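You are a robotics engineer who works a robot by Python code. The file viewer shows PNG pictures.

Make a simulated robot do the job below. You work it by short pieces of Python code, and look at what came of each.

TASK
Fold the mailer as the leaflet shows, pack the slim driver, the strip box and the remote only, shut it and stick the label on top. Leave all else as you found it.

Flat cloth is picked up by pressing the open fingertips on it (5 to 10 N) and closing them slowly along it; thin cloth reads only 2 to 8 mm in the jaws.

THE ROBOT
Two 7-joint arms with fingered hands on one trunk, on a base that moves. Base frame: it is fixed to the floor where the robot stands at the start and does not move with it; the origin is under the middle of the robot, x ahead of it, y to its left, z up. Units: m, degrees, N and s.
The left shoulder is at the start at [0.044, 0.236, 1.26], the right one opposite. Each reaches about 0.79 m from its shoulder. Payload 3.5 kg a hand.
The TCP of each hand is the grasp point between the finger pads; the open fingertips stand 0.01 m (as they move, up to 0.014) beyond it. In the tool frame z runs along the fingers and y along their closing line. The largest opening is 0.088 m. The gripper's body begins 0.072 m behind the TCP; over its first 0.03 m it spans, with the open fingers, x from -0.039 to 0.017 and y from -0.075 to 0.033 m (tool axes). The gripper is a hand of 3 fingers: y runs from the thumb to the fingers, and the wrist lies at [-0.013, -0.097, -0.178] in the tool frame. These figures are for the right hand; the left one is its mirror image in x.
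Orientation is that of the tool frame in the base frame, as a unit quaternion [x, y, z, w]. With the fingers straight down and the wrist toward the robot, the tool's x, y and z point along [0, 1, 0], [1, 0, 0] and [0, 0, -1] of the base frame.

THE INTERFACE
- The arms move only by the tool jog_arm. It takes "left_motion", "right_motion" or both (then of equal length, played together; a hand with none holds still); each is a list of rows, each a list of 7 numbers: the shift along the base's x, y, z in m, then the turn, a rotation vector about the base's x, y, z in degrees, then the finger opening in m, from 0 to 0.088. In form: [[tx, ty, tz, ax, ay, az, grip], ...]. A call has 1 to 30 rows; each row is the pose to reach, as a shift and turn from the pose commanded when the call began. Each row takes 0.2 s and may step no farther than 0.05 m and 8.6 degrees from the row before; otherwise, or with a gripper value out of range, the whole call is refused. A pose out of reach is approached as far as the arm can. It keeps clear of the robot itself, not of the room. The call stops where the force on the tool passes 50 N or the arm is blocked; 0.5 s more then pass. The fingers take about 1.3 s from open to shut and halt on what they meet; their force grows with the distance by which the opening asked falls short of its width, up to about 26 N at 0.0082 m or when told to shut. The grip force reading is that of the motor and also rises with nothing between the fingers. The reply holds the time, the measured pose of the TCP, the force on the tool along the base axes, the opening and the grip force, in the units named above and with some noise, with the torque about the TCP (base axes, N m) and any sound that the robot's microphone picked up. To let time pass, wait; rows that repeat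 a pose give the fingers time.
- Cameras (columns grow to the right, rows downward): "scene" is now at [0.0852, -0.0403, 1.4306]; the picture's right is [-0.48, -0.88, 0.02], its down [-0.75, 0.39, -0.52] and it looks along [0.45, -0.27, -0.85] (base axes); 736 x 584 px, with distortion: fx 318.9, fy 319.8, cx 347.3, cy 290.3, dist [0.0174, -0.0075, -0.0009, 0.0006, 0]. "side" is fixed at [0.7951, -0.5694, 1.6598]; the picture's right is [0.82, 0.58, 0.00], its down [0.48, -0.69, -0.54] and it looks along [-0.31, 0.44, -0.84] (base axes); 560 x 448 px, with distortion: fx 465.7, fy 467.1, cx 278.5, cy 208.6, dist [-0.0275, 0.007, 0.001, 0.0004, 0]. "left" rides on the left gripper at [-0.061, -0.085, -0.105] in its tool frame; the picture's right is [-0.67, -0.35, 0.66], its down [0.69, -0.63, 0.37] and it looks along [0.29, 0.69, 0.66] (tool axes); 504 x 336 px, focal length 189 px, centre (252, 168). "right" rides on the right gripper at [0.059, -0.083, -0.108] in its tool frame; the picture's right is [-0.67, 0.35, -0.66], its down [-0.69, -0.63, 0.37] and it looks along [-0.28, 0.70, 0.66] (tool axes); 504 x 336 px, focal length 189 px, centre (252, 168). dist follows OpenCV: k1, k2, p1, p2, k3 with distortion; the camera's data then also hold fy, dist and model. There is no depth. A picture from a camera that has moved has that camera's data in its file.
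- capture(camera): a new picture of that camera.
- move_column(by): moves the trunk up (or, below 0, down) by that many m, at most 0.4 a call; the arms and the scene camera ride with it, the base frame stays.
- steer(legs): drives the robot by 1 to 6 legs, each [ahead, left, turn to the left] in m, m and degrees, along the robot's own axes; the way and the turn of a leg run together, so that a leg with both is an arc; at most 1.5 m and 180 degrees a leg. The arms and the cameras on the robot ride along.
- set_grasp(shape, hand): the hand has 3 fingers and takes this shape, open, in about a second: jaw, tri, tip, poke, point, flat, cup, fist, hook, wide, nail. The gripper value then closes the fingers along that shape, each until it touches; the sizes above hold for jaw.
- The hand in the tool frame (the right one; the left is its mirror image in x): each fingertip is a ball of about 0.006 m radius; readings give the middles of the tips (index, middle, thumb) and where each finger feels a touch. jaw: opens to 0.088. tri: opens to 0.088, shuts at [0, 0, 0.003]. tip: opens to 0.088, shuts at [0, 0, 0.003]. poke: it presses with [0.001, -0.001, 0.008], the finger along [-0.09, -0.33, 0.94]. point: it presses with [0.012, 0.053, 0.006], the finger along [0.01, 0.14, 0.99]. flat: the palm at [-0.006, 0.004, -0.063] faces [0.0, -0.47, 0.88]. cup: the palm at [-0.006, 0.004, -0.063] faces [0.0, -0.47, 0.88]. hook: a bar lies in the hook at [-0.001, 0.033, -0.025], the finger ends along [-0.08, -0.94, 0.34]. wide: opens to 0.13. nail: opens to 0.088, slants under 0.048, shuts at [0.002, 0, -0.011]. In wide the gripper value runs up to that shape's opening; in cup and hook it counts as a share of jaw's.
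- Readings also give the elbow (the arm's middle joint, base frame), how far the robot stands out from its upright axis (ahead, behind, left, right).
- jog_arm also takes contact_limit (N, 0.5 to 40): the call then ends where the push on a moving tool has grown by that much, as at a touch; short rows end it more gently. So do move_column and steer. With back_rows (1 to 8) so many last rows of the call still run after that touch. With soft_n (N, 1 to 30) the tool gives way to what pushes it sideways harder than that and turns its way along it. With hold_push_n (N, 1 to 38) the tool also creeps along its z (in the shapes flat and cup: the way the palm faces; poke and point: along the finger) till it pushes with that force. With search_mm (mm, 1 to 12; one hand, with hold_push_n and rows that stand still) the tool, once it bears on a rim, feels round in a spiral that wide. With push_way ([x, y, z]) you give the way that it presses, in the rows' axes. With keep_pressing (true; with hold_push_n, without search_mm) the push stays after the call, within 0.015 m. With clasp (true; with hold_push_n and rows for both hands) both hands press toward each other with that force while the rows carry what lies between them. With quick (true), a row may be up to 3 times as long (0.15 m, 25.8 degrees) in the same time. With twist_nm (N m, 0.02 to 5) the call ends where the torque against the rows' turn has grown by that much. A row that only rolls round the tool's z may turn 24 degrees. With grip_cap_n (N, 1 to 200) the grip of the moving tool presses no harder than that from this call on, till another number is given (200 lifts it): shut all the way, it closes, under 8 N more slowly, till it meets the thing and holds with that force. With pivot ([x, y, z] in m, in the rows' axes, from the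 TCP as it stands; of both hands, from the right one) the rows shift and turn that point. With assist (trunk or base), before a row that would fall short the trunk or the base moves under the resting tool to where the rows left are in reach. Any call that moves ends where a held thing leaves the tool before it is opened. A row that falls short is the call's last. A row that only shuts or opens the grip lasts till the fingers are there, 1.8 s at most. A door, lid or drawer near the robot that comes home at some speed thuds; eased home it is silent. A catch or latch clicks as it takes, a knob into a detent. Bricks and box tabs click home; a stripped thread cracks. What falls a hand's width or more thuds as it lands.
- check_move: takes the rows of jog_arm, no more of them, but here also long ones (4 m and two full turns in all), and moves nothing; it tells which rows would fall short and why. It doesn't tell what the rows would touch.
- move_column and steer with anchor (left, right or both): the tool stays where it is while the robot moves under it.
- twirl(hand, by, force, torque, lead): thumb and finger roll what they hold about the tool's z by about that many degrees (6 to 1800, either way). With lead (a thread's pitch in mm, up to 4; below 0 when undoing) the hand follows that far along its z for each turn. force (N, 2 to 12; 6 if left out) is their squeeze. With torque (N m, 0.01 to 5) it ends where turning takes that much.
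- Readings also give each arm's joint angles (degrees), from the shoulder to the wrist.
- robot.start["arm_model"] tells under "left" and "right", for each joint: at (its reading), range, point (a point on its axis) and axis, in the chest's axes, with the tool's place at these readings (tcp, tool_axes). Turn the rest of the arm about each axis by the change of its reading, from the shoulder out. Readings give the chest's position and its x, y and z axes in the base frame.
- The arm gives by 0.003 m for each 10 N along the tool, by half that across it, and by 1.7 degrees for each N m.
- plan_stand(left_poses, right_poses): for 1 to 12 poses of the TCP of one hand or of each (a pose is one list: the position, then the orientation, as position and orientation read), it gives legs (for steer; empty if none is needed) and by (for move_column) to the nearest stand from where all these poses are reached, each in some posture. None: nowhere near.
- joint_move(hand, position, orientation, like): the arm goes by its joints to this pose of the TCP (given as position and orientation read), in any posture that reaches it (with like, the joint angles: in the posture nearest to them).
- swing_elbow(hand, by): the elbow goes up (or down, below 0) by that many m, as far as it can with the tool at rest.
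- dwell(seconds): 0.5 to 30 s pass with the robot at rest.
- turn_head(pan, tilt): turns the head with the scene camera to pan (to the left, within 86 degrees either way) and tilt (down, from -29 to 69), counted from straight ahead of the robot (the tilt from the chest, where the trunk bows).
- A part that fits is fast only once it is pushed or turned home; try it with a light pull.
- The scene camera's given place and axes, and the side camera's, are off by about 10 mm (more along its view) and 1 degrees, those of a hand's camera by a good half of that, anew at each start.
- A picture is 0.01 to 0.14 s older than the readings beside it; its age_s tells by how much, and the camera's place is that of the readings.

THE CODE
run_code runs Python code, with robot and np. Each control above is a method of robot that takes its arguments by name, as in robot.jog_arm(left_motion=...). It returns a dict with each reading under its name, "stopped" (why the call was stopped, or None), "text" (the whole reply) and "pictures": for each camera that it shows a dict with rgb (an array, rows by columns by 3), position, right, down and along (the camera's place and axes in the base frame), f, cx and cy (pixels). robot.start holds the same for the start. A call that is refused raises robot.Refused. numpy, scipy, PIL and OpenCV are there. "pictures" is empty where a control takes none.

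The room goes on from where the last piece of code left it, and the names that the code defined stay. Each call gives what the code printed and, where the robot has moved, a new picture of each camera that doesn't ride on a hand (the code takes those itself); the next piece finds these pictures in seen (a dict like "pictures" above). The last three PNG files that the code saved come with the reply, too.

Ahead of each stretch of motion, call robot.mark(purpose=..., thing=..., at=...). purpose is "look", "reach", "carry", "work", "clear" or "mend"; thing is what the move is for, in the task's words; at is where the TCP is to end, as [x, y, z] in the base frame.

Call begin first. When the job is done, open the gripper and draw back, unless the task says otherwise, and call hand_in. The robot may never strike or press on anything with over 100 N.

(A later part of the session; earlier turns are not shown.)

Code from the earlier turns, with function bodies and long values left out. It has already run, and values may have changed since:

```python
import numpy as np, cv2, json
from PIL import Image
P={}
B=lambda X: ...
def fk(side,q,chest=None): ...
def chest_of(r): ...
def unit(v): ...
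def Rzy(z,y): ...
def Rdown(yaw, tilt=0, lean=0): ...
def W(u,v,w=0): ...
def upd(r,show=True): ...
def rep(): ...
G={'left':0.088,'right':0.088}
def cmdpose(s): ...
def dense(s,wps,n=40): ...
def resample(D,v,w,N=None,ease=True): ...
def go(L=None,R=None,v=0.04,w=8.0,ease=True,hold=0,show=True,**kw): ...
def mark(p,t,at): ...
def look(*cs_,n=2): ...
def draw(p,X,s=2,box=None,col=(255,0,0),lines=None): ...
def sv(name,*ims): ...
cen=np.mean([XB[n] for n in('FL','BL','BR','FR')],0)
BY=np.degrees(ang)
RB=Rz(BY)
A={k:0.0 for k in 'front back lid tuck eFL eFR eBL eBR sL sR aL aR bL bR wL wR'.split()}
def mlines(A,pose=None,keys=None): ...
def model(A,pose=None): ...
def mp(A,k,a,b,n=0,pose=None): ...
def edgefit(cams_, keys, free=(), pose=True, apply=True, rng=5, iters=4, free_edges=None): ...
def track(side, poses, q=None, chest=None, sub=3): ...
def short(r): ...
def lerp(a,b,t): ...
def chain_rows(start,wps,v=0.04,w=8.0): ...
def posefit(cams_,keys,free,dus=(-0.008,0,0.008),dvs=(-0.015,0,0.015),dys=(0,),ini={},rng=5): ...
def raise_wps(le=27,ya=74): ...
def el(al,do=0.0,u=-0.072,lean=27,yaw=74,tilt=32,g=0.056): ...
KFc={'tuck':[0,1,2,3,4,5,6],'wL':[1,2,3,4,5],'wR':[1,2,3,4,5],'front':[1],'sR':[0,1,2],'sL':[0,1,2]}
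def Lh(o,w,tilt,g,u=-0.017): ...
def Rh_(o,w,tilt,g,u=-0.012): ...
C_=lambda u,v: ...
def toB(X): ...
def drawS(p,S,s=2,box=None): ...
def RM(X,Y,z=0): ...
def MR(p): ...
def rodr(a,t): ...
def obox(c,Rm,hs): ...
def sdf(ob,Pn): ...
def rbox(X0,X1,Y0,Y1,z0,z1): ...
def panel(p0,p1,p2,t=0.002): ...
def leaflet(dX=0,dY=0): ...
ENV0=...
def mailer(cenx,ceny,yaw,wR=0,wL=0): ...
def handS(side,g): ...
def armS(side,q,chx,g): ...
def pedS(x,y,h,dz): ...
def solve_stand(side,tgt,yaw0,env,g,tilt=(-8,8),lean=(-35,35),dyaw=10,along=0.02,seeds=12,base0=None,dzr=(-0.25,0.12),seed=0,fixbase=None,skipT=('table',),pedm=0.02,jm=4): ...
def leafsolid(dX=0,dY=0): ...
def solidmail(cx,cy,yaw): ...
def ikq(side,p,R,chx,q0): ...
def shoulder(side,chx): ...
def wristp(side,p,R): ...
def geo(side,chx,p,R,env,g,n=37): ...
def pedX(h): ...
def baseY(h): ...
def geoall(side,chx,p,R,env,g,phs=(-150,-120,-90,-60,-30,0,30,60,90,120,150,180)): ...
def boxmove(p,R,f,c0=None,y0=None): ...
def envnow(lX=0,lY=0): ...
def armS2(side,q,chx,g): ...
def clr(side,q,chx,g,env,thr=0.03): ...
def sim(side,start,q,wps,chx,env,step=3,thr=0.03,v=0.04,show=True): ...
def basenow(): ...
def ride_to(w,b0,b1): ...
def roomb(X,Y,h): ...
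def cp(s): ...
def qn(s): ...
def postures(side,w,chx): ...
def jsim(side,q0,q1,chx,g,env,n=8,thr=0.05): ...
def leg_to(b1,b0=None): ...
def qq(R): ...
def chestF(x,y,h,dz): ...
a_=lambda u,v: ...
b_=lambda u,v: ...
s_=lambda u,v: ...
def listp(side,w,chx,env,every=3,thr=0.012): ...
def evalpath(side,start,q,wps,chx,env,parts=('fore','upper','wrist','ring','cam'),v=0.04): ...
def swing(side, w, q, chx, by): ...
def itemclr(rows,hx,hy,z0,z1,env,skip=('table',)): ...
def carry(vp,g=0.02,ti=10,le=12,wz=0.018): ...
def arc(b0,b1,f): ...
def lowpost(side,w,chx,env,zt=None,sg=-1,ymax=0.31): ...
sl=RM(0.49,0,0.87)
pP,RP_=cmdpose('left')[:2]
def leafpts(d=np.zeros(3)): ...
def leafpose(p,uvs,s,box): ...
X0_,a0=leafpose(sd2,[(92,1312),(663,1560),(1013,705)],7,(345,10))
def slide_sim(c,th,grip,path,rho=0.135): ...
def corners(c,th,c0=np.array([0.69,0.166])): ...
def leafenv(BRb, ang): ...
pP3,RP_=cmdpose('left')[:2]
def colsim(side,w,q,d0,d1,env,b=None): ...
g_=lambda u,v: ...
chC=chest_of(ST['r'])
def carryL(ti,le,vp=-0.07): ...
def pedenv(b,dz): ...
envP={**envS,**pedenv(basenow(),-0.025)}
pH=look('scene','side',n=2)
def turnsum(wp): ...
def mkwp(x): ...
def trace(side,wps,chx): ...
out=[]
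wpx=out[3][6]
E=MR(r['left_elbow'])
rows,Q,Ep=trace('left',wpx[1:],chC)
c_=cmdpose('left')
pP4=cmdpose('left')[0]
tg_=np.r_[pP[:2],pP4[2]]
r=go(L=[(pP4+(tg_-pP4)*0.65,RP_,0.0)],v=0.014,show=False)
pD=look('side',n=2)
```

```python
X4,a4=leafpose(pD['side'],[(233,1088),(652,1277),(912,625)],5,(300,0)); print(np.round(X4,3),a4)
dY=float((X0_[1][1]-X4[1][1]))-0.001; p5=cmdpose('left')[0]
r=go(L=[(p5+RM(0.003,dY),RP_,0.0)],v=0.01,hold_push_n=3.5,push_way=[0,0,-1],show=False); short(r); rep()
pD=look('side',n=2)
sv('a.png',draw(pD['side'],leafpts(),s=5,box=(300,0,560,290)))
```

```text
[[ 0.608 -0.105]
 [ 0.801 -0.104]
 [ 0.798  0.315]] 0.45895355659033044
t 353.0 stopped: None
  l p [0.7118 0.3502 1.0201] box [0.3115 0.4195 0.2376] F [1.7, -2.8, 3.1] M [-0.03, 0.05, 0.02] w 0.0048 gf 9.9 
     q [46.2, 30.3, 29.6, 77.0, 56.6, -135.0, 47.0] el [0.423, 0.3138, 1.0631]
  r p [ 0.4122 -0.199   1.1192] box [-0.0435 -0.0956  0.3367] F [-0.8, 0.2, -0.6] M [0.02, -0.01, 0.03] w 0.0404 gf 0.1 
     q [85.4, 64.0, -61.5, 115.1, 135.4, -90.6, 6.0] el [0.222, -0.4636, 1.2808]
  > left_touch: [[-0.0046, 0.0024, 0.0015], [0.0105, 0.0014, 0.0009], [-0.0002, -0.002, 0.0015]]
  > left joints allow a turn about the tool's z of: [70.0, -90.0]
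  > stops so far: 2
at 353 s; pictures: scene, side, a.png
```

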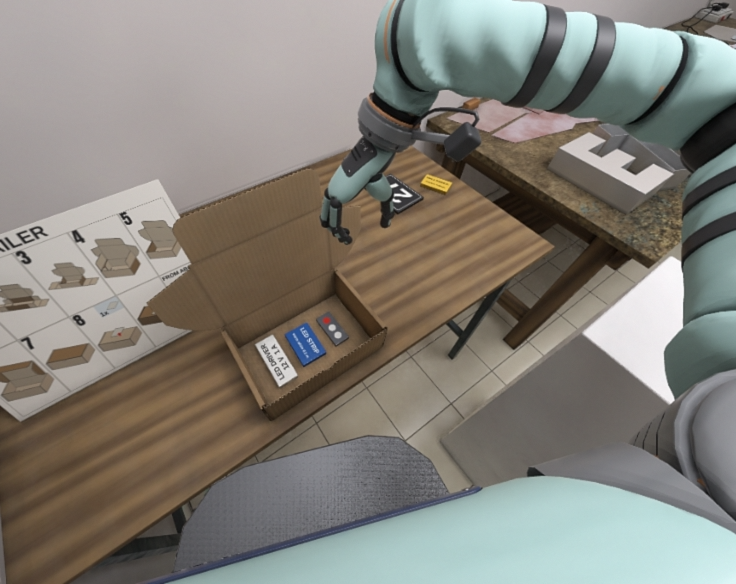

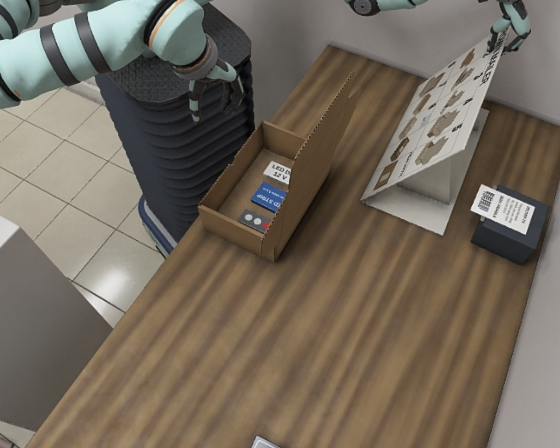

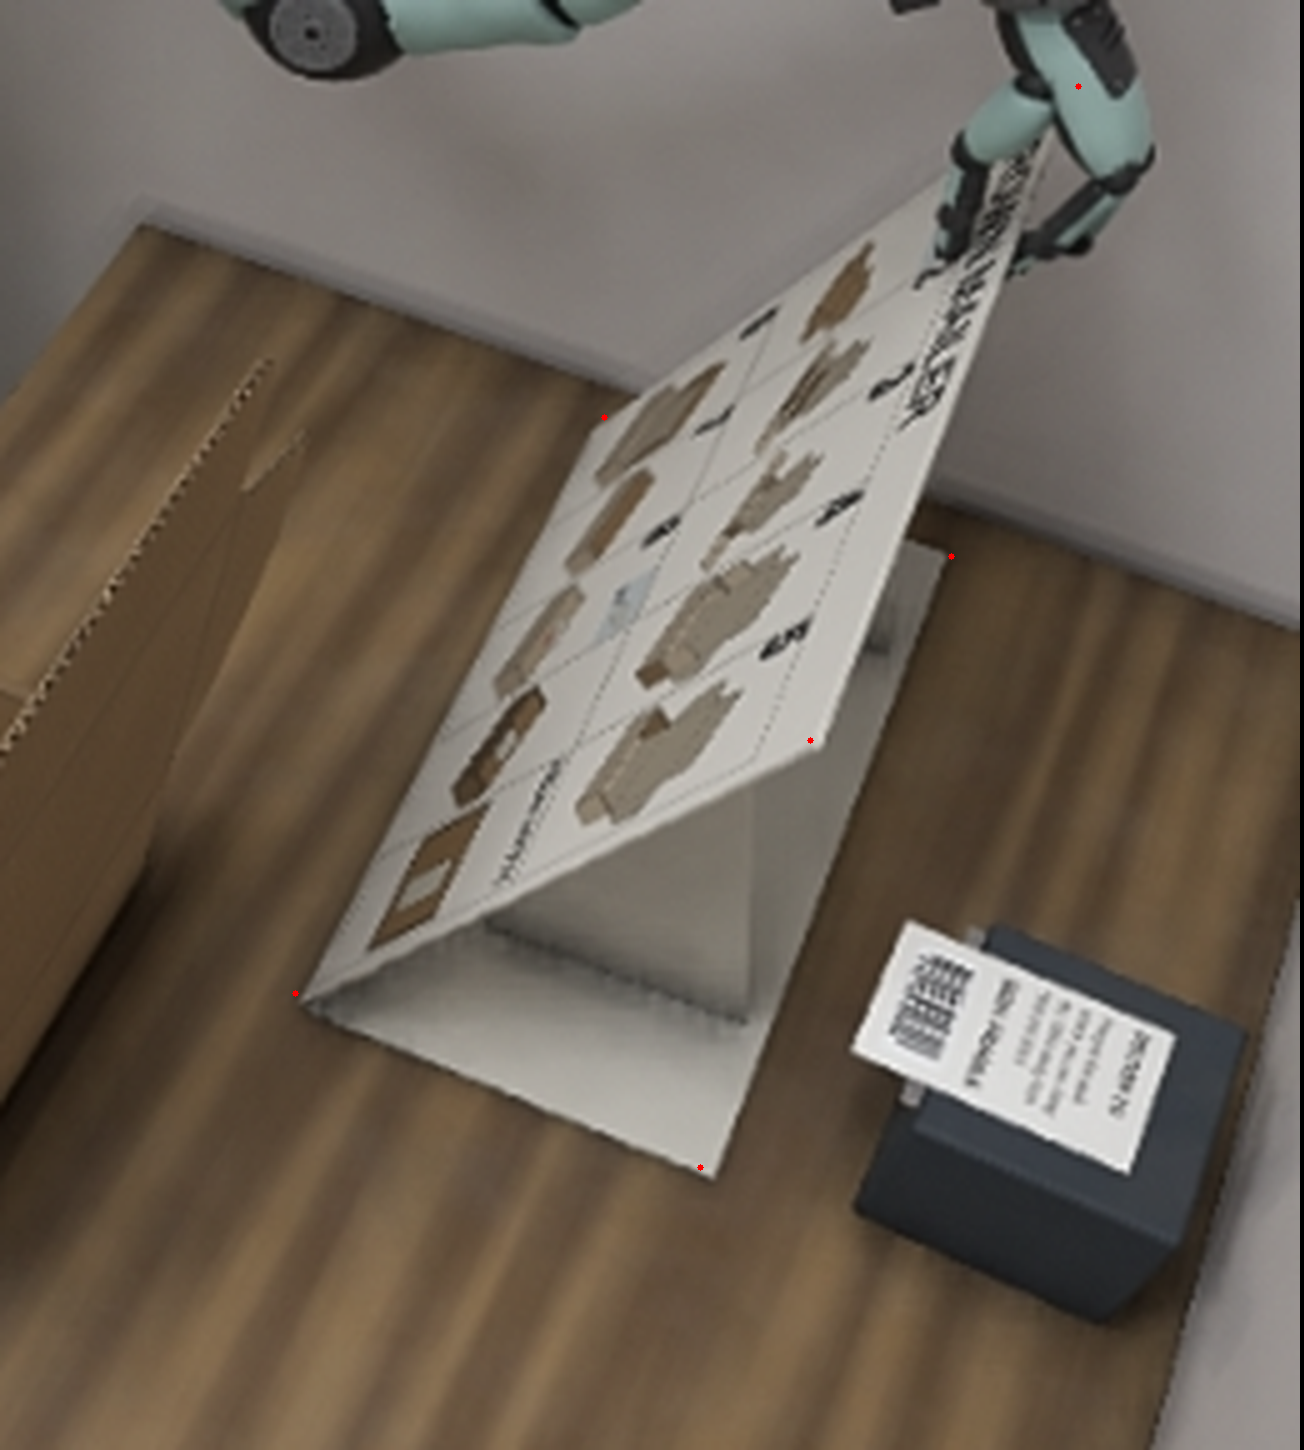

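```python
X5,a5=leafpose(pD['side'],[(297,1002),(716,1180),(948,555)],5,(300,0)); print(np.round(X5,3),a5)
A0=dict(A); M_=model(A)
print(M_.keys())
for k in ['back','lid','tuck','wL','wR','front']:
    print(k,np.round(np.array(M_[k][1]),4).tolist() if isinstance(M_[k],(tuple,list)) else M_[k])
    print('   world->box',np.round(B(mp(A,k,0,0)),4),np.round(B(mp(A,k,0.05,0))-B(mp(A,k,0,0)),4),np.round(B(mp(A,k,0,0.05))-B(mp(A,k,0,0)),4))
pH=look('scene','side',n=3)
posefit([pH['scene'],pH['side']],KFc,['front','back'],dus=(0,),dvs=(0,),dys=(0,))
```

```text
[[ 0.615 -0.049]
 [ 0.81  -0.046]
 [ 0.801  0.373]] 1.2498000249523358
Traceback (most recent call last):
  File "code237", line 3, in <module>
    print(M_.keys())
          ^^^^^^^
AttributeError: 'tuple' object has no attribute 'keys'
at 353 s; pictures: none, as the robot has not moved
```

```python
import inspect
print(A); print(ENV0.keys())
o=look('scene','side')
Image.fromarray(P['scene']['rgb']).resize((1472,1168)).save('a.png');Image.fromarray(P['side']['rgb']).resize((1120,896)).save('b.png')
```

```text
{'front': 90, 'back': 85.7, 'lid': 0, 'tuck': 0.0, 'eFL': 90, 'eFR': 90, 'eBL': 90, 'eBR': 90, 'sL': np.float64(88.73947832882233), 'sR': np.float64(87.94266651574878), 'aL': 90, 'aR': 88, 'bL': 90, 'bR': 92, 'wL': 0.0, 'wR': 0.0}
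dict_keys(['table', 'wallL', 'wallB', 'cab', 'disp', 'label'])
at 353 s; pictures: a.png, b.png
```

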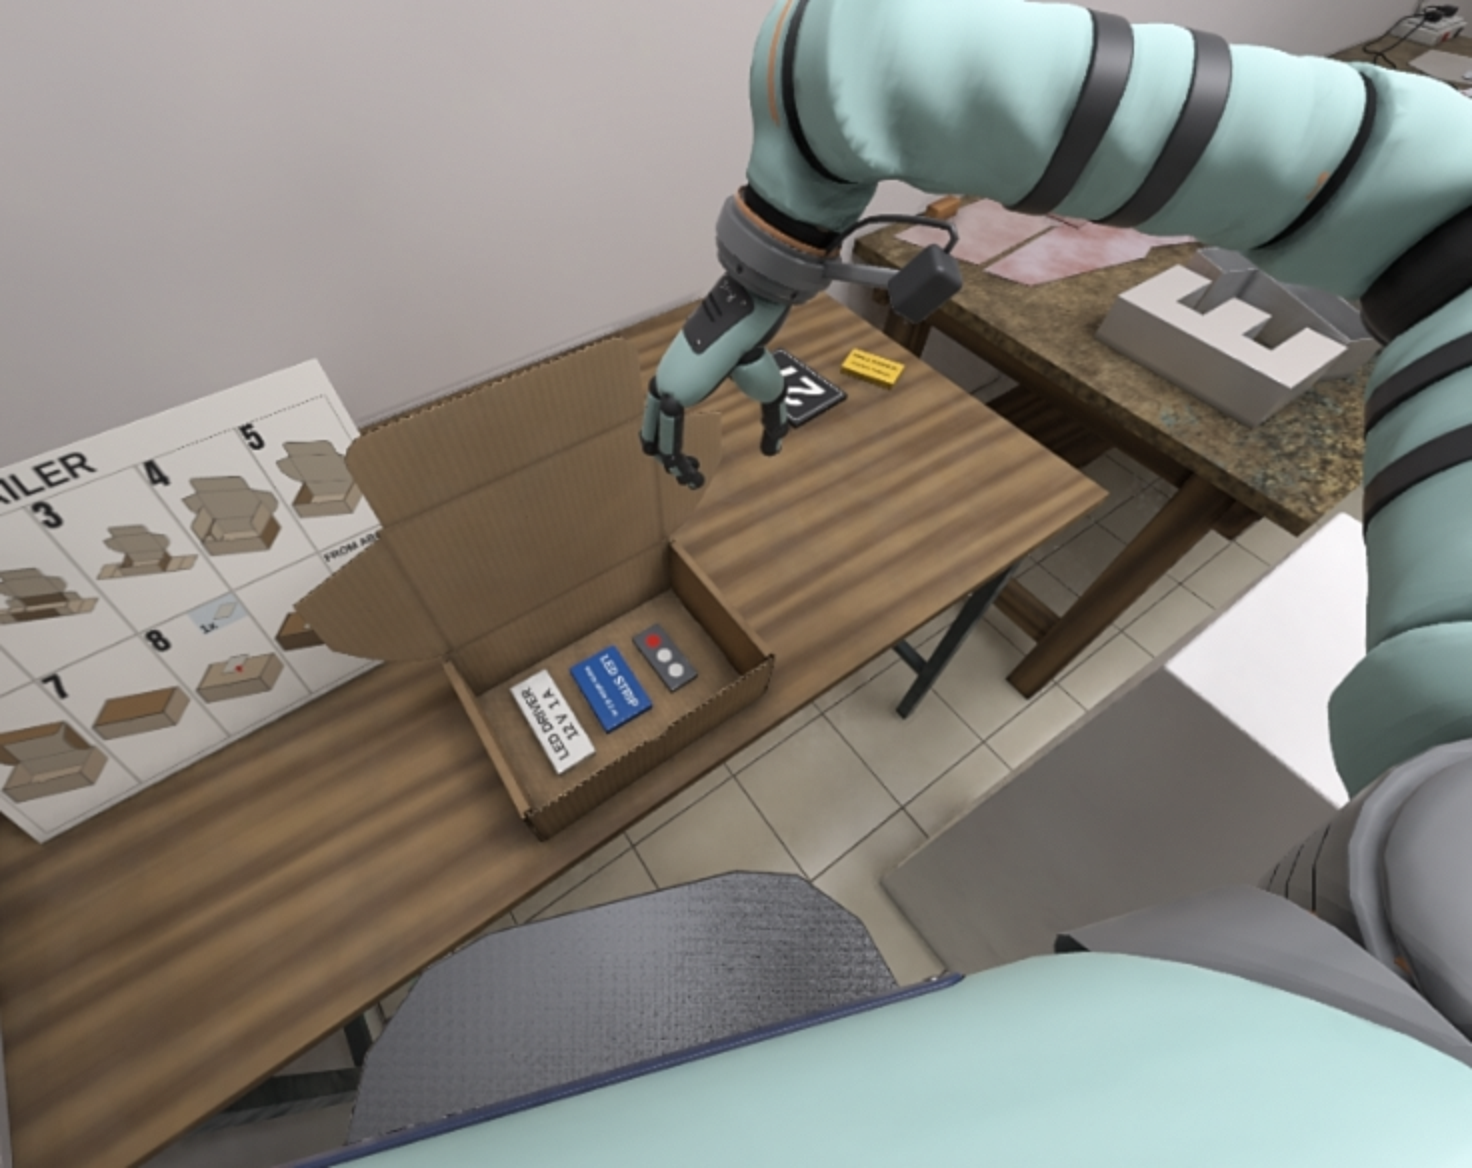

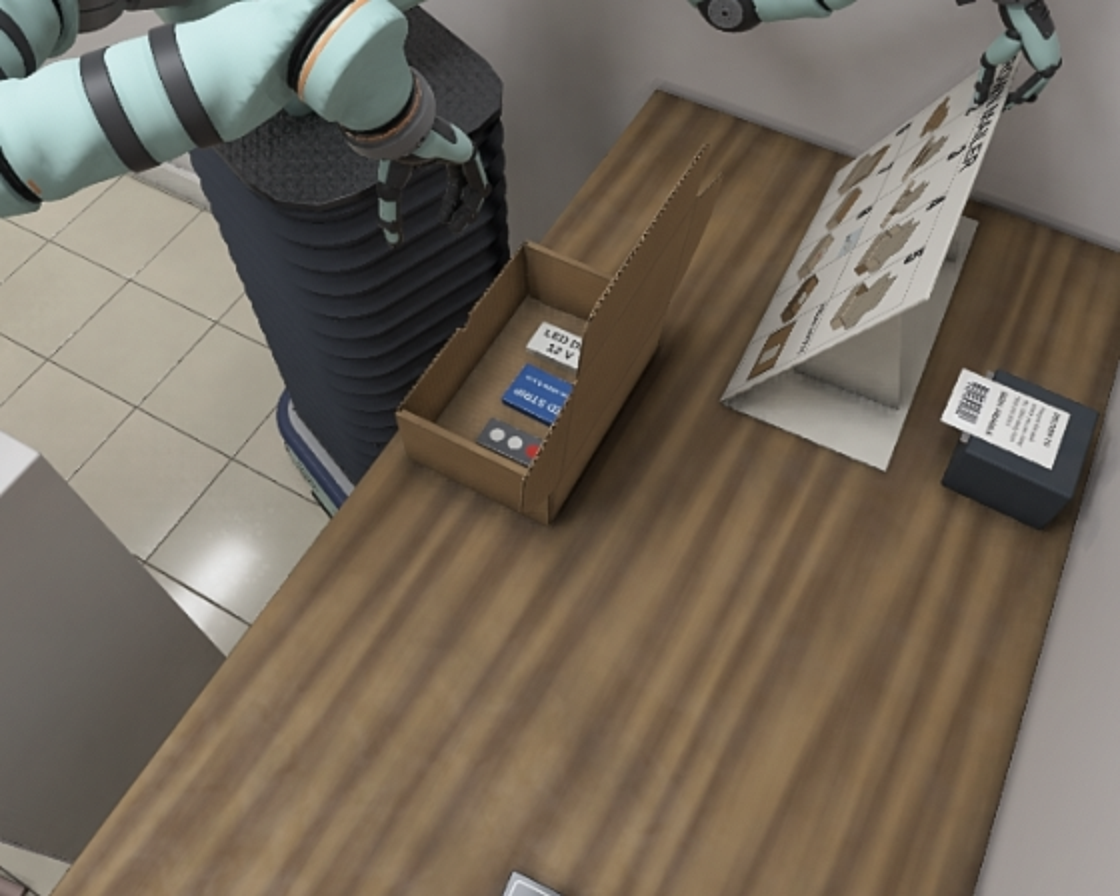

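```python
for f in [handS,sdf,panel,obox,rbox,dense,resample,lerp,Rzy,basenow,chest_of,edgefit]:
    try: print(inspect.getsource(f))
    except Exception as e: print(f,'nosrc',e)
print(KFc); print(cen,BY,MR(cen))
posefit([o['scene'],o['side']],KFc,['front','back'],dus=(0,),dvs=(0,),dys=(0,))
print(cen,BY,MR(cen),A)
ks=['front','back','lid','tuck','wL','wR','sL','sR','aL','aR']
sv('a.png',draw(o['scene'],None,4,(130,150,410,430),lines=mlines(A,keys=ks)),draw(o['side'],None,4,(180,60,380,280),lines=mlines(A,keys=ks)))
import os; print(sorted(os.listdir('.'))[:80])
```

```text
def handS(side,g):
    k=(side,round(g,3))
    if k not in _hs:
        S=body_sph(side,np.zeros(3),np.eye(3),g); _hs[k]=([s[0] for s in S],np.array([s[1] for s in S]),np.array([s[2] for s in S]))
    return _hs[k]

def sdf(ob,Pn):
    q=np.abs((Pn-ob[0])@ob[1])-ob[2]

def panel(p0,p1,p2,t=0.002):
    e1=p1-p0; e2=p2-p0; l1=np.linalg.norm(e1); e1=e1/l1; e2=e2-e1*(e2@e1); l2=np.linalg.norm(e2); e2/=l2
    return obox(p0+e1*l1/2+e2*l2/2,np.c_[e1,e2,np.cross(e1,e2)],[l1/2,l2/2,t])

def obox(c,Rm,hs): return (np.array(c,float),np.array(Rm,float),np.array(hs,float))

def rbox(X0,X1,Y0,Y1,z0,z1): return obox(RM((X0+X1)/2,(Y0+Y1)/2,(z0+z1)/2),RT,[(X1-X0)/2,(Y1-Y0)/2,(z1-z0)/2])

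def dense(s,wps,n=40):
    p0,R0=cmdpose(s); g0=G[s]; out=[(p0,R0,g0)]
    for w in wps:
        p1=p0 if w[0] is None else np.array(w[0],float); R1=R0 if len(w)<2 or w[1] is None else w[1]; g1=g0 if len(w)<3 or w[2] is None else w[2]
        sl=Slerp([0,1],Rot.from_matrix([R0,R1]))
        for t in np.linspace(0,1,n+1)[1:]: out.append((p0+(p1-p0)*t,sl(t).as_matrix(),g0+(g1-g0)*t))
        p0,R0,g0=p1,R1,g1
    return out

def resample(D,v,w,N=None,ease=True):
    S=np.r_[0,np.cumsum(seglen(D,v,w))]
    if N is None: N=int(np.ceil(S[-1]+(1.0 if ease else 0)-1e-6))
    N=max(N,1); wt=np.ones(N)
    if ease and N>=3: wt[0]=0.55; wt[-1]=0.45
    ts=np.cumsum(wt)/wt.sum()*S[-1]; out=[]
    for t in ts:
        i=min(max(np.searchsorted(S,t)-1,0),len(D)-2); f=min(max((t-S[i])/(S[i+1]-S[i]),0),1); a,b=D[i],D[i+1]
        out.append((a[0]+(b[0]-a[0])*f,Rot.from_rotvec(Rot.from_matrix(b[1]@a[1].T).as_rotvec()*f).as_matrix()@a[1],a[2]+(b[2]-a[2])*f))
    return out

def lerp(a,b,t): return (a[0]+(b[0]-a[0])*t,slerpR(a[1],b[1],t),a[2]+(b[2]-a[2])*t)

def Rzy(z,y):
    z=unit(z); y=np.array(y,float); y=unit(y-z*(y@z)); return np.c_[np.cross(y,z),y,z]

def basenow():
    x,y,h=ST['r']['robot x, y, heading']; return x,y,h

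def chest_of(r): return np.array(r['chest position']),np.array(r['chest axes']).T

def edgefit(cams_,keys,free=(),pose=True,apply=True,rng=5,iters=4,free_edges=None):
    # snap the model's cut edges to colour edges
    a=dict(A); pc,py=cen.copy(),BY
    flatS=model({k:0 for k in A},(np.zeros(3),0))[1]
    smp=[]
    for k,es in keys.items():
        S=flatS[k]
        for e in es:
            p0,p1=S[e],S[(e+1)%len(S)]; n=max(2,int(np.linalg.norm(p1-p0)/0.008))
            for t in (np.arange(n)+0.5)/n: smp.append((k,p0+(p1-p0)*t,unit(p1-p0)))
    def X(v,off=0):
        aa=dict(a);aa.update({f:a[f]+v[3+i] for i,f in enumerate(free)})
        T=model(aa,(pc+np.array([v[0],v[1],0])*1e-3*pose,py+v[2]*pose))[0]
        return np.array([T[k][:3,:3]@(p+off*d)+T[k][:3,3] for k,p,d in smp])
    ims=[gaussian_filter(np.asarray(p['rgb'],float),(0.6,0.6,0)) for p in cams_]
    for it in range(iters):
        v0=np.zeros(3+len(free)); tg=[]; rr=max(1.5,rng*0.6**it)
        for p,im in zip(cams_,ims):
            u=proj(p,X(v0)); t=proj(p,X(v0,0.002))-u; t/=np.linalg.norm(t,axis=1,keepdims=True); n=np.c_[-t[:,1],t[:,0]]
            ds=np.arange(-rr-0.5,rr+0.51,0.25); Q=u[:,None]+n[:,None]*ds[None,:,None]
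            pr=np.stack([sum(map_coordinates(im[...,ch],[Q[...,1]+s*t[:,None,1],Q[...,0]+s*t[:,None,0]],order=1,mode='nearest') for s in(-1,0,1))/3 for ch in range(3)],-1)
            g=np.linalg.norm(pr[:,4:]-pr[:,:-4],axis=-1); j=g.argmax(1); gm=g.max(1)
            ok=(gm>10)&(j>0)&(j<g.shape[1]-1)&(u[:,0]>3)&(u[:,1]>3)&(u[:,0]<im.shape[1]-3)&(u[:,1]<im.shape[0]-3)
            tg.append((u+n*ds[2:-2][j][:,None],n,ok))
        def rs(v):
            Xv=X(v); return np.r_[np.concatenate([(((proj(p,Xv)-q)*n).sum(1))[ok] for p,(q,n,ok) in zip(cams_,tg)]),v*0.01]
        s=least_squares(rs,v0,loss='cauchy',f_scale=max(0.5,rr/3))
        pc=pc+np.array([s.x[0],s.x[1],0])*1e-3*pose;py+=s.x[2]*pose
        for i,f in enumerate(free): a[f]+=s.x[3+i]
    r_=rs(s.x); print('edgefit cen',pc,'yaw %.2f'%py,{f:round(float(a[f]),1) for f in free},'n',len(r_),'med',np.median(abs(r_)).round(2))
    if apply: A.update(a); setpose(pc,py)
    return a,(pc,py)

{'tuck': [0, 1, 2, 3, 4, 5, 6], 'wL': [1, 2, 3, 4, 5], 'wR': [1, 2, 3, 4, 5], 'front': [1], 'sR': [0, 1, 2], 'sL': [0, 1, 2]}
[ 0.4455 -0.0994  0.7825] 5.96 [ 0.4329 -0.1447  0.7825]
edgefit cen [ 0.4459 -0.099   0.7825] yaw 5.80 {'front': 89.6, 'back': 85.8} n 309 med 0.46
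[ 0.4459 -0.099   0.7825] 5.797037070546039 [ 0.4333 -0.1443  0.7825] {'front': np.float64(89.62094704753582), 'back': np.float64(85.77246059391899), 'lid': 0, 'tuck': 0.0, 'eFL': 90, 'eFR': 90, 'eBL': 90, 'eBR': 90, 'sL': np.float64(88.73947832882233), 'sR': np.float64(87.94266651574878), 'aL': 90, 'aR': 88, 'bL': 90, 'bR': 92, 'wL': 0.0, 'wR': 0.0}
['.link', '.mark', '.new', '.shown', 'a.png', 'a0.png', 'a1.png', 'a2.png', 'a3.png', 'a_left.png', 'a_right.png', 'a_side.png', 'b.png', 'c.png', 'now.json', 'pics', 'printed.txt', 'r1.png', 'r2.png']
at 353 s; pictures: a.png
```

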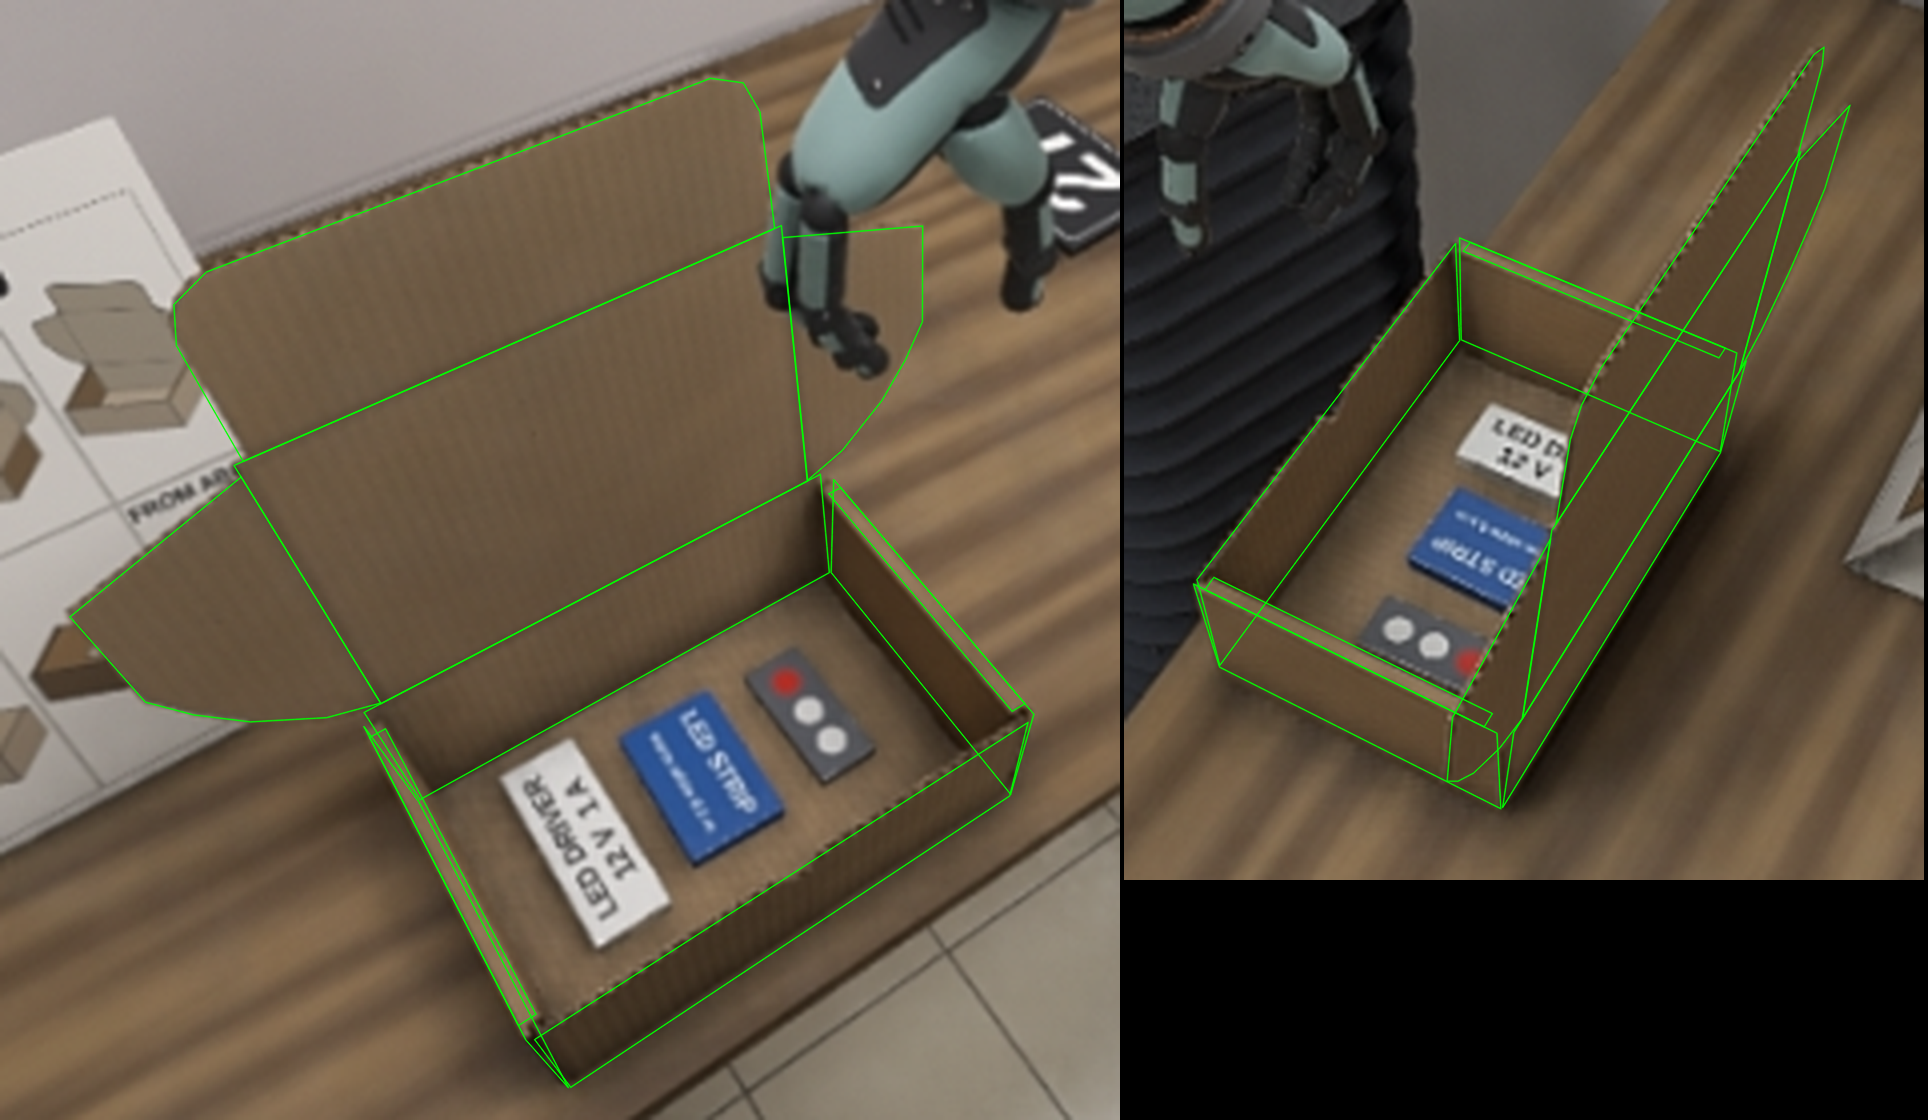

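```python
rd=np.radians
def Hh(be=None):
    be=rd(A['back'] if be is None else be); return np.array([.088+.0875*np.cos(be),0,.0875*np.sin(be)])
dd=lambda f: np.array([-np.cos(rd(f)),0,np.sin(rd(f))])
nn=lambda f: np.array([-np.sin(rd(f)),0,-np.cos(rd(f))])   # inner normal
ev=np.array([0,1.,0])
def lidP(a,v,f,be=None): return W(*(Hh(be)+a*dd(f)+v*ev))
def wingP(sg,a,s,th,f,be=None,off=0): return W(*(Hh(be)+a*dd(f)+(s*np.sin(rd(th))-off*np.cos(rd(th)))*nn(f)+sg*(.1212+s*np.cos(rd(th))+off*np.sin(rd(th)))*ev))
def tuckP(t,v,ta,f,be=None,off=0): return W(*(Hh(be)+.168*dd(f)+t*dd(f-ta)-off*nn(f-ta)+v*ev))
def boxenv(f,thL,thR,ta,be=None):
    o={'lid':panel(lidP(0,-.1225,f,be),lidP(0,.1225,f,be),lidP(.168,-.1225,f,be),.0015),
       'tuck':panel(tuckP(0,-.121,ta,f,be),tuckP(0,.121,ta,f,be),tuckP(.08,-.121,ta,f,be),.0015),
       'back':panel(W(.088,-.131,0),W(.088,.131,0),W(*(Hh(be)-.131*ev)),.0015)}
    for nm,sg,th in(('wL',1,thL),('wR',-1,thR)):
        o[nm]=panel(wingP(sg,.068,0,th,f,be),wingP(sg,.138,0,th,f,be),wingP(sg,.068,.0775,th,f,be),.0015)
        o[nm+'2']=panel(wingP(sg,.025,0,th,f,be),wingP(sg,.15,0,th,f,be),wingP(sg,.025,.045,th,f,be),.0015)
        o['s'+nm[1]]=panel(W(-.088,sg*.1285,0),W(.088,sg*.1285,0),W(-.088,sg*.1285,.089),.005)
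    o['fr']=panel(W(-.088,-.131,0),W(-.088,.131,0),W(-.088,-.131,.087),.0015)
    return o
def Rwing(sg,psi,de):
    z=np.array([np.sin(rd(psi))*np.cos(rd(de)),-sg*np.cos(rd(psi))*np.cos(rd(de)),-np.sin(rd(de))]); y=np.array([np.cos(rd(psi)),sg*np.sin(rd(psi)),0])
    return RB@Rzy(z,y)
def hclr(side,w,env,thr=0.02):
    n,c,r=handS(side,w[2]); C=w[0]+c@w[1].T; o={}
    for k,ob in env.items():
        d=sdf(ob,C)-r
        for part in set(n):
            idx=[i for i,x in enumerate(n) if x==part]; m=d[idx].min()
            if m<thr: o[k+':'+part]=int(round(m*1000))
    return o
for psi,de in[(45,10),(60,10),(60,20),(65,0),(35,25)]:
    print('psi',psi,'de',de)
    for f in (94,70,50,40,34):
        w=(wingP(-1,.122,.058,92,f),Rwing(-1,psi,de),0.003)
        print('  ',f,B(w[0]).round(3),hclr('right',w,boxenv(f,92,92,0),.015))
```

```text
psi 45 de 10
   94 [ 0.045 -0.119  0.213] {'wR:idxT': -5, 'wR:mid': 10, 'wR:thT': 0, 'wR:th': -8, 'wR:idx': 7, 'wR:midT': -3, 'wR2:idxT': -1, 'wR2:mid': 11, 'wR2:thT': 12, 'wR2:idx': 8, 'wR2:midT': 1}
   70 [-0.002 -0.119  0.182] {'wR:idxT': -5, 'wR:mid': 10, 'wR:thT': 0, 'wR:th': -8, 'wR:idx': 6, 'wR:midT': -3, 'wR2:idxT': -2, 'wR2:mid': 13, 'wR2:thT': 12, 'wR2:idx': 7, 'wR2:midT': 5}
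   50 [-0.028 -0.119  0.143] {'wR:idxT': -5, 'wR:mid': 11, 'wR:thT': 0, 'wR:th': -8, 'wR:idx': 6, 'wR:midT': -3, 'wR2:idxT': -2, 'wR2:mid': 14, 'wR2:thT': 12, 'wR2:idx': 7, 'wR2:midT': 8}
   40 [-0.036 -0.119  0.121] {'wR:idxT': -5, 'wR:mid': 11, 'wR:thT': 0, 'wR:th': -8, 'wR:idx': 6, 'wR:midT': -3, 'wR2:idxT': -2, 'wR2:thT': 11, 'wR2:idx': 7, 'wR2:midT': 10}
   34 [-0.039 -0.119  0.107] {'wR:idxT': -5, 'wR:mid': 11, 'wR:thT': 0, 'wR:th': -7, 'wR:idx': 6, 'wR:midT': -3, 'wR2:idxT': -1, 'wR2:thT': 11, 'wR2:th': 14, 'wR2:idx': 7, 'wR2:midT': 11, 'sR:mid': 5, 'sR:th': 14, 'sR:midT': 3}
psi 60 de 10
   94 [ 0.045 -0.119  0.213] {'wR:idxT': -3, 'wR:mid': 11, 'wR:thT': 1, 'wR:th': -3, 'wR:idx': 8, 'wR:midT': -2, 'wR2:idxT': 1, 'wR2:mid': 14, 'wR2:thT': 11, 'wR2:idx': 11, 'wR2:midT': 2}
   70 [-0.002 -0.119  0.182] {'wR:idxT': -3, 'wR:mid': 12, 'wR:thT': 1, 'wR:th': -4, 'wR:thB': 15, 'wR:idx': 8, 'wR:midT': -2, 'wR2:idxT': 0, 'wR2:thT': 11, 'wR2:idx': 10, 'wR2:midT': 6}
   50 [-0.028 -0.119  0.143] {'wR:idxT': -3, 'wR:mid': 12, 'wR:thT': 1, 'wR:th': -3, 'wR:idx': 7, 'wR:midT': -2, 'wR2:idxT': -1, 'wR2:thT': 11, 'wR2:idx': 9, 'wR2:midT': 10}
   40 [-0.036 -0.119  0.121] {'wR:idxT': -3, 'wR:mid': 12, 'wR:thT': 1, 'wR:th': -3, 'wR:idx': 7, 'wR:midT': -2, 'wR2:idxT': 0, 'wR2:thT': 10, 'wR2:idx': 9, 'wR2:midT': 11}
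   34 [-0.039 -0.119  0.107] {'wR:idxT': -3, 'wR:mid': 12, 'wR:thT': 1, 'wR:th': -3, 'wR:idx': 7, 'wR:midT': -2, 'wR2:idxT': 0, 'wR2:thT': 10, 'wR2:th': 14, 'wR2:idx': 9, 'wR2:midT': 12, 'sR:mid': 5, 'sR:midT': 3}
psi 60 de 20
   94 [ 0.045 -0.119  0.213] {'wR:idxT': -4, 'wR:mid': 12, 'wR:thT': 1, 'wR:th': -3, 'wR:idx': 7, 'wR:midT': -1, 'wR2:idxT': 0, 'wR2:thT': 11, 'wR2:idx': 10, 'wR2:midT': 4}
   70 [-0.002 -0.119  0.182] {'wR:idxT': -4, 'wR:mid': 12, 'wR:thT': 1, 'wR:th': -5, 'wR:thB': 14, 'wR:idx': 7, 'wR:midT': -1, 'wR2:idxT': -1, 'wR2:thT': 11, 'wR2:idx': 9, 'wR2:midT': 8}
   50 [-0.028 -0.119  0.143] {'wR:idxT': -4, 'wR:mid': 12, 'wR:thT': 1, 'wR:th': -3, 'wR:idx': 7, 'wR:midT': -1, 'wR2:idxT': -1, 'wR2:thT': 11, 'wR2:idx': 8, 'wR2:midT': 11}
   40 [-0.036 -0.119  0.121] {'wR:idxT': -4, 'wR:mid': 12, 'wR:thT': 1, 'wR:th': -2, 'wR:idx': 7, 'wR:midT': -1, 'wR2:idxT': 0, 'wR2:thT': 11, 'wR2:th': 14, 'wR2:idx': 8, 'wR2:midT': 13}
   34 [-0.039 -0.119  0.107] {'wR:idxT': -4, 'wR:mid': 12, 'wR:thT': 1, 'wR:th': -2, 'wR:idx': 7, 'wR:midT': -1, 'wR2:idxT': 0, 'wR2:thT': 11, 'wR2:th': 12, 'wR2:idx': 8, 'wR2:midT': 13, 'sR:mid': 7, 'sR:midT': 3}
psi 65 de 0
   94 [ 0.045 -0.119  0.213] {'wR:idxT': -2, 'wR:mid': 11, 'wR:thT': 1, 'wR:th': -2, 'wR:idx': 8, 'wR:midT': -2, 'wR2:idxT': 2, 'wR2:mid': 14, 'wR2:thT': 10, 'wR2:idx': 13, 'wR2:midT': 1}
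   70 [-0.002 -0.119  0.182] {'wR:idxT': -2, 'wR:mid': 11, 'wR:thT': 1, 'wR:th': -2, 'wR:idx': 8, 'wR:midT': -2, 'wR2:idxT': 1, 'wR2:thT': 10, 'wR2:idx': 12, 'wR2:midT': 5}
   50 [-0.028 -0.119  0.143] {'wR:idxT': -2, 'wR:mid': 11, 'wR:thT': 1, 'wR:th': -3, 'wR:thB': 15, 'wR:idx': 8, 'wR:midT': -2, 'wR2:idxT': 0, 'wR2:thT': 10, 'wR2:idx': 11, 'wR2:midT': 9}
   40 [-0.036 -0.119  0.121] {'wR:idxT': -2, 'wR:mid': 11, 'wR:thT': 1, 'wR:th': -2, 'wR:idx': 8, 'wR:midT': -2, 'wR2:idxT': 0, 'wR2:thT': 10, 'wR2:idx': 11, 'wR2:midT': 10}
   34 [-0.039 -0.119  0.107] {'wR:idxT': -2, 'wR:mid': 11, 'wR:thT': 1, 'wR:th': -1, 'wR:idx': 8, 'wR:midT': -2, 'wR2:idxT': 1, 'wR2:thT': 10, 'wR2:idx': 10, 'wR2:midT': 11, 'sR:mid': 3, 'sR:th': 12, 'sR:thB': 9, 'sR:midT': 3, 'fr:th': 13, 'fr:thB': 10}
psi 35 de 25
   94 [ 0.045 -0.119  0.213] {'wR:idxT': -7, 'wR:mid': 10, 'wR:thT': -1, 'wR:th': -8, 'wR:idx': 4, 'wR:midT': -3, 'wR2:idxT': -2, 'wR2:mid': 11, 'wR2:thT': 13, 'wR2:idx': 4, 'wR2:midT': 2}
   70 [-0.002 -0.119  0.182] {'wR:idxT': -7, 'wR:mid': 10, 'wR:thT': -1, 'wR:th': -9, 'wR:idx': 4, 'wR:midT': -2, 'wR2:idxT': -2, 'wR2:mid': 11, 'wR2:thT': 13, 'wR2:idx': 4, 'wR2:midT': 5}
   50 [-0.028 -0.119  0.143] {'wR:idxT': -7, 'wR:mid': 10, 'wR:thT': -1, 'wR:th': -8, 'wR:idx': 4, 'wR:midT': -2, 'wR2:idxT': -2, 'wR2:mid': 13, 'wR2:thT': 13, 'wR2:idx': 4, 'wR2:midT': 9}
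   40 [-0.036 -0.119  0.121] {'wR:idxT': -7, 'wR:mid': 10, 'wR:thT': -1, 'wR:th': -6, 'wR:idx': 4, 'wR:midT': -2, 'wR2:idxT': -1, 'wR2:mid': 13, 'wR2:thT': 12, 'wR2:th': 13, 'wR2:idx': 4, 'wR2:midT': 11}
   34 [-0.039 -0.119  0.107] {'wR:idxT': -7, 'wR:mid': 11, 'wR:thT': -1, 'wR:th': -6, 'wR:idx': 4, 'wR:midT': -2, 'wR2:idxT': -1, 'wR2:mid': 14, 'wR2:thT': 12, 'wR2:th': 11, 'wR2:idx': 4, 'wR2:midT': 12, 'sR:mid': 7, 'sR:thT': 15, 'sR:midT': 3}
at 353 s; pictures: none, as the robot has not moved
```

```python
sl=unit(RM(0.49,0,0.87)); F0=180-A['back']
SG={'left':1,'right':-1}
def wing_path(sg,ps0=25,ps1=70,de=15,a=.122,s=.06,f1=36,g=0.003):
    R0=Rwing(sg,ps0,de); p0=wingP(sg,a,s,0,F0)
    pre=(p0+RB@np.array([0,sg*.05,0.01]),R0,0.035)
    out=[pre,(p0,R0,0.035)]
    for th in np.linspace(0,93,7)[1:]:
        out.append((wingP(sg,a,s,th,F0),Rwing(sg,ps0+(ps1-ps0)*th/93,de),g))
    for f in np.linspace(F0,f1,5)[1:]: out.append((wingP(sg,a,s,93,f),Rwing(sg,ps1,de),g))
    return out
b0=basenow(); print(b0)
envS={**ENV0,**leaflet(0,0)}
for X,Y,h,dz in[(-0.05,-0.11,0,-0.025),(-0.1,-0.11,0,-0.025),(-0.05,-0.11,0,-0.1),(-0.1,-0.11,0,-0.1)]:
    b=roomb(X,Y,h); chx=chestF(*b,dz); env={**envS,**pedenv(b,dz)}
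    print('== stand',X,Y,h,dz)
    for side in('left','right'):
        wp=wing_path(SG[side]); 
        for q in postures(side,wp[0],chx)[::3]:
            _,q1,inf=evalpath(side,wp[0],q,wp[1:],chx,env)
            if inf['jm']>5 and inf['miss']<0.003 and inf['clr'][0]>10: print(side,np.round(q).astype(int).tolist(),np.round(q1).astype(int).tolist(),inf)
```

```text
(0.0703, 0.0221, -15.6)
== stand -0.05 -0.11 0 -0.025
right [41, 70, -59, 92, 94, 12, 57] [44, 40, -92, 111, 100, 131, -33] {'jm': 25, 'miss': 0.0, 'clr': (19, 'ped1:wrist'), 'dq': 21, 'ez': (1.04, 1.17)}
right [74, 73, -108, 92, -66, -38, -99] [44, 40, -92, 111, 15, -131, -118] {'jm': 25, 'miss': 0.0, 'clr': (19, 'ped1:wrist'), 'dq': 16, 'ez': (1.04, 1.22)}
== stand -0.1 -0.11 0 -0.025
left [65, 61, -85, 84, 113, 23, 45] [70, 23, -112, 97, 126, 136, -16] {'jm': 22, 'miss': 0.0, 'clr': (32, 'wallL:upper'), 'dq': 16, 'ez': (1.11, 1.19)}
left [47, 56, -56, 84, 148, 8, 0] [42, 26, -80, 97, 105, 119, -36] {'jm': 16, 'miss': 0.0, 'clr': (27, 'wallL:upper'), 'dq': 17, 'ez': (1.01, 1.11)}
left [79, 60, -108, 84, -53, -35, -107] [53, 27, -92, 97, 23, -129, -118] {'jm': 33, 'miss': 0.0, 'clr': (50, 'wallL:upper'), 'dq': 15, 'ez': (1.05, 1.21)}
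right [86, 61, -125, 78, 93, 45, 76] [82, 25, -132, 103, 141, 131, 7] {'jm': 13, 'miss': 0.0, 'clr': (65, 'ped1:wrist'), 'dq': 13, 'ez': (1.17, 1.25)}
right [70, 66, -98, 79, 86, 29, 76] [69, 34, -115, 104, 124, 131, -10] {'jm': 23, 'miss': 0.0, 'clr': (65, 'ped1:wrist'), 'dq': 16, 'ez': (1.12, 1.21)}
right [74, 65, -105, 79, -75, -33, -88] [51, 39, -92, 104, 17, -122, -120] {'jm': 33, 'miss': 0.0, 'clr': (57, 'cab:fore'), 'dq': 16, 'ez': (1.06, 1.21)}
right [38, 57, -42, 78, 139, -7, 11] [40, 38, -79, 104, 109, 113, -29] {'jm': 21, 'miss': 0.0, 'clr': (16, 'cab:fore'), 'dq': 18, 'ez': (1.03, 1.13)}
== stand -0.05 -0.11 0 -0.1
right [43, 81, -50, 105, 146, 9, 12] [53, 46, -89, 128, 88, 151, -56] {'jm': 10, 'miss': 0.0, 'clr': (32, 'cab:upper'), 'dq': 21, 'ez': (0.99, 1.12)}
== stand -0.1 -0.11 0 -0.1
left [83, 72, -96, 99, 130, 26, 35] [97, 22, -124, 113, 142, 147, -8] {'jm': 11, 'miss': 0.0, 'clr': (14, 'wallL:upper'), 'dq': 17, 'ez': (1.14, 1.19)}
left [96, 70, -115, 98, -41, -34, -115] [71, 32, -97, 114, 55, -154, -97] {'jm': 9, 'miss': 0.0, 'clr': (34, 'wallL:upper'), 'dq': 16, 'ez': (1.03, 1.21)}
right [91, 77, -111, 93, 98, 29, 70] [99, 30, -133, 120, 142, 141, 4] {'jm': 9, 'miss': 0.0, 'clr': (73, 'ped1:wrist'), 'dq': 16, 'ez': (1.16, 1.23)}
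right [66, 78, -76, 93, 104, 13, 61] [89, 38, -122, 121, 126, 147, -15] {'jm': 16, 'miss': 0.0, 'clr': (73, 'ped1:wrist'), 'dq': 18, 'ez': (1.12, 1.18)}
right [52, 74, -55, 93, 146, 3, 15] [68, 46, -99, 121, 109, 142, -36] {'jm': 12, 'miss': 0.0, 'clr': (70, 'cab:upper'), 'dq': 19, 'ez': (1.05, 1.13)}
right [107, 70, -138, 93, -59, -43, -84] [83, 41, -115, 121, 58, -147, -84] {'jm': 9, 'miss': 0.0, 'clr': (73, 'ped1:wrist'), 'dq': 17, 'ez': (1.1, 1.25)}
at 353 s; pictures: none, as the robot has not moved
```

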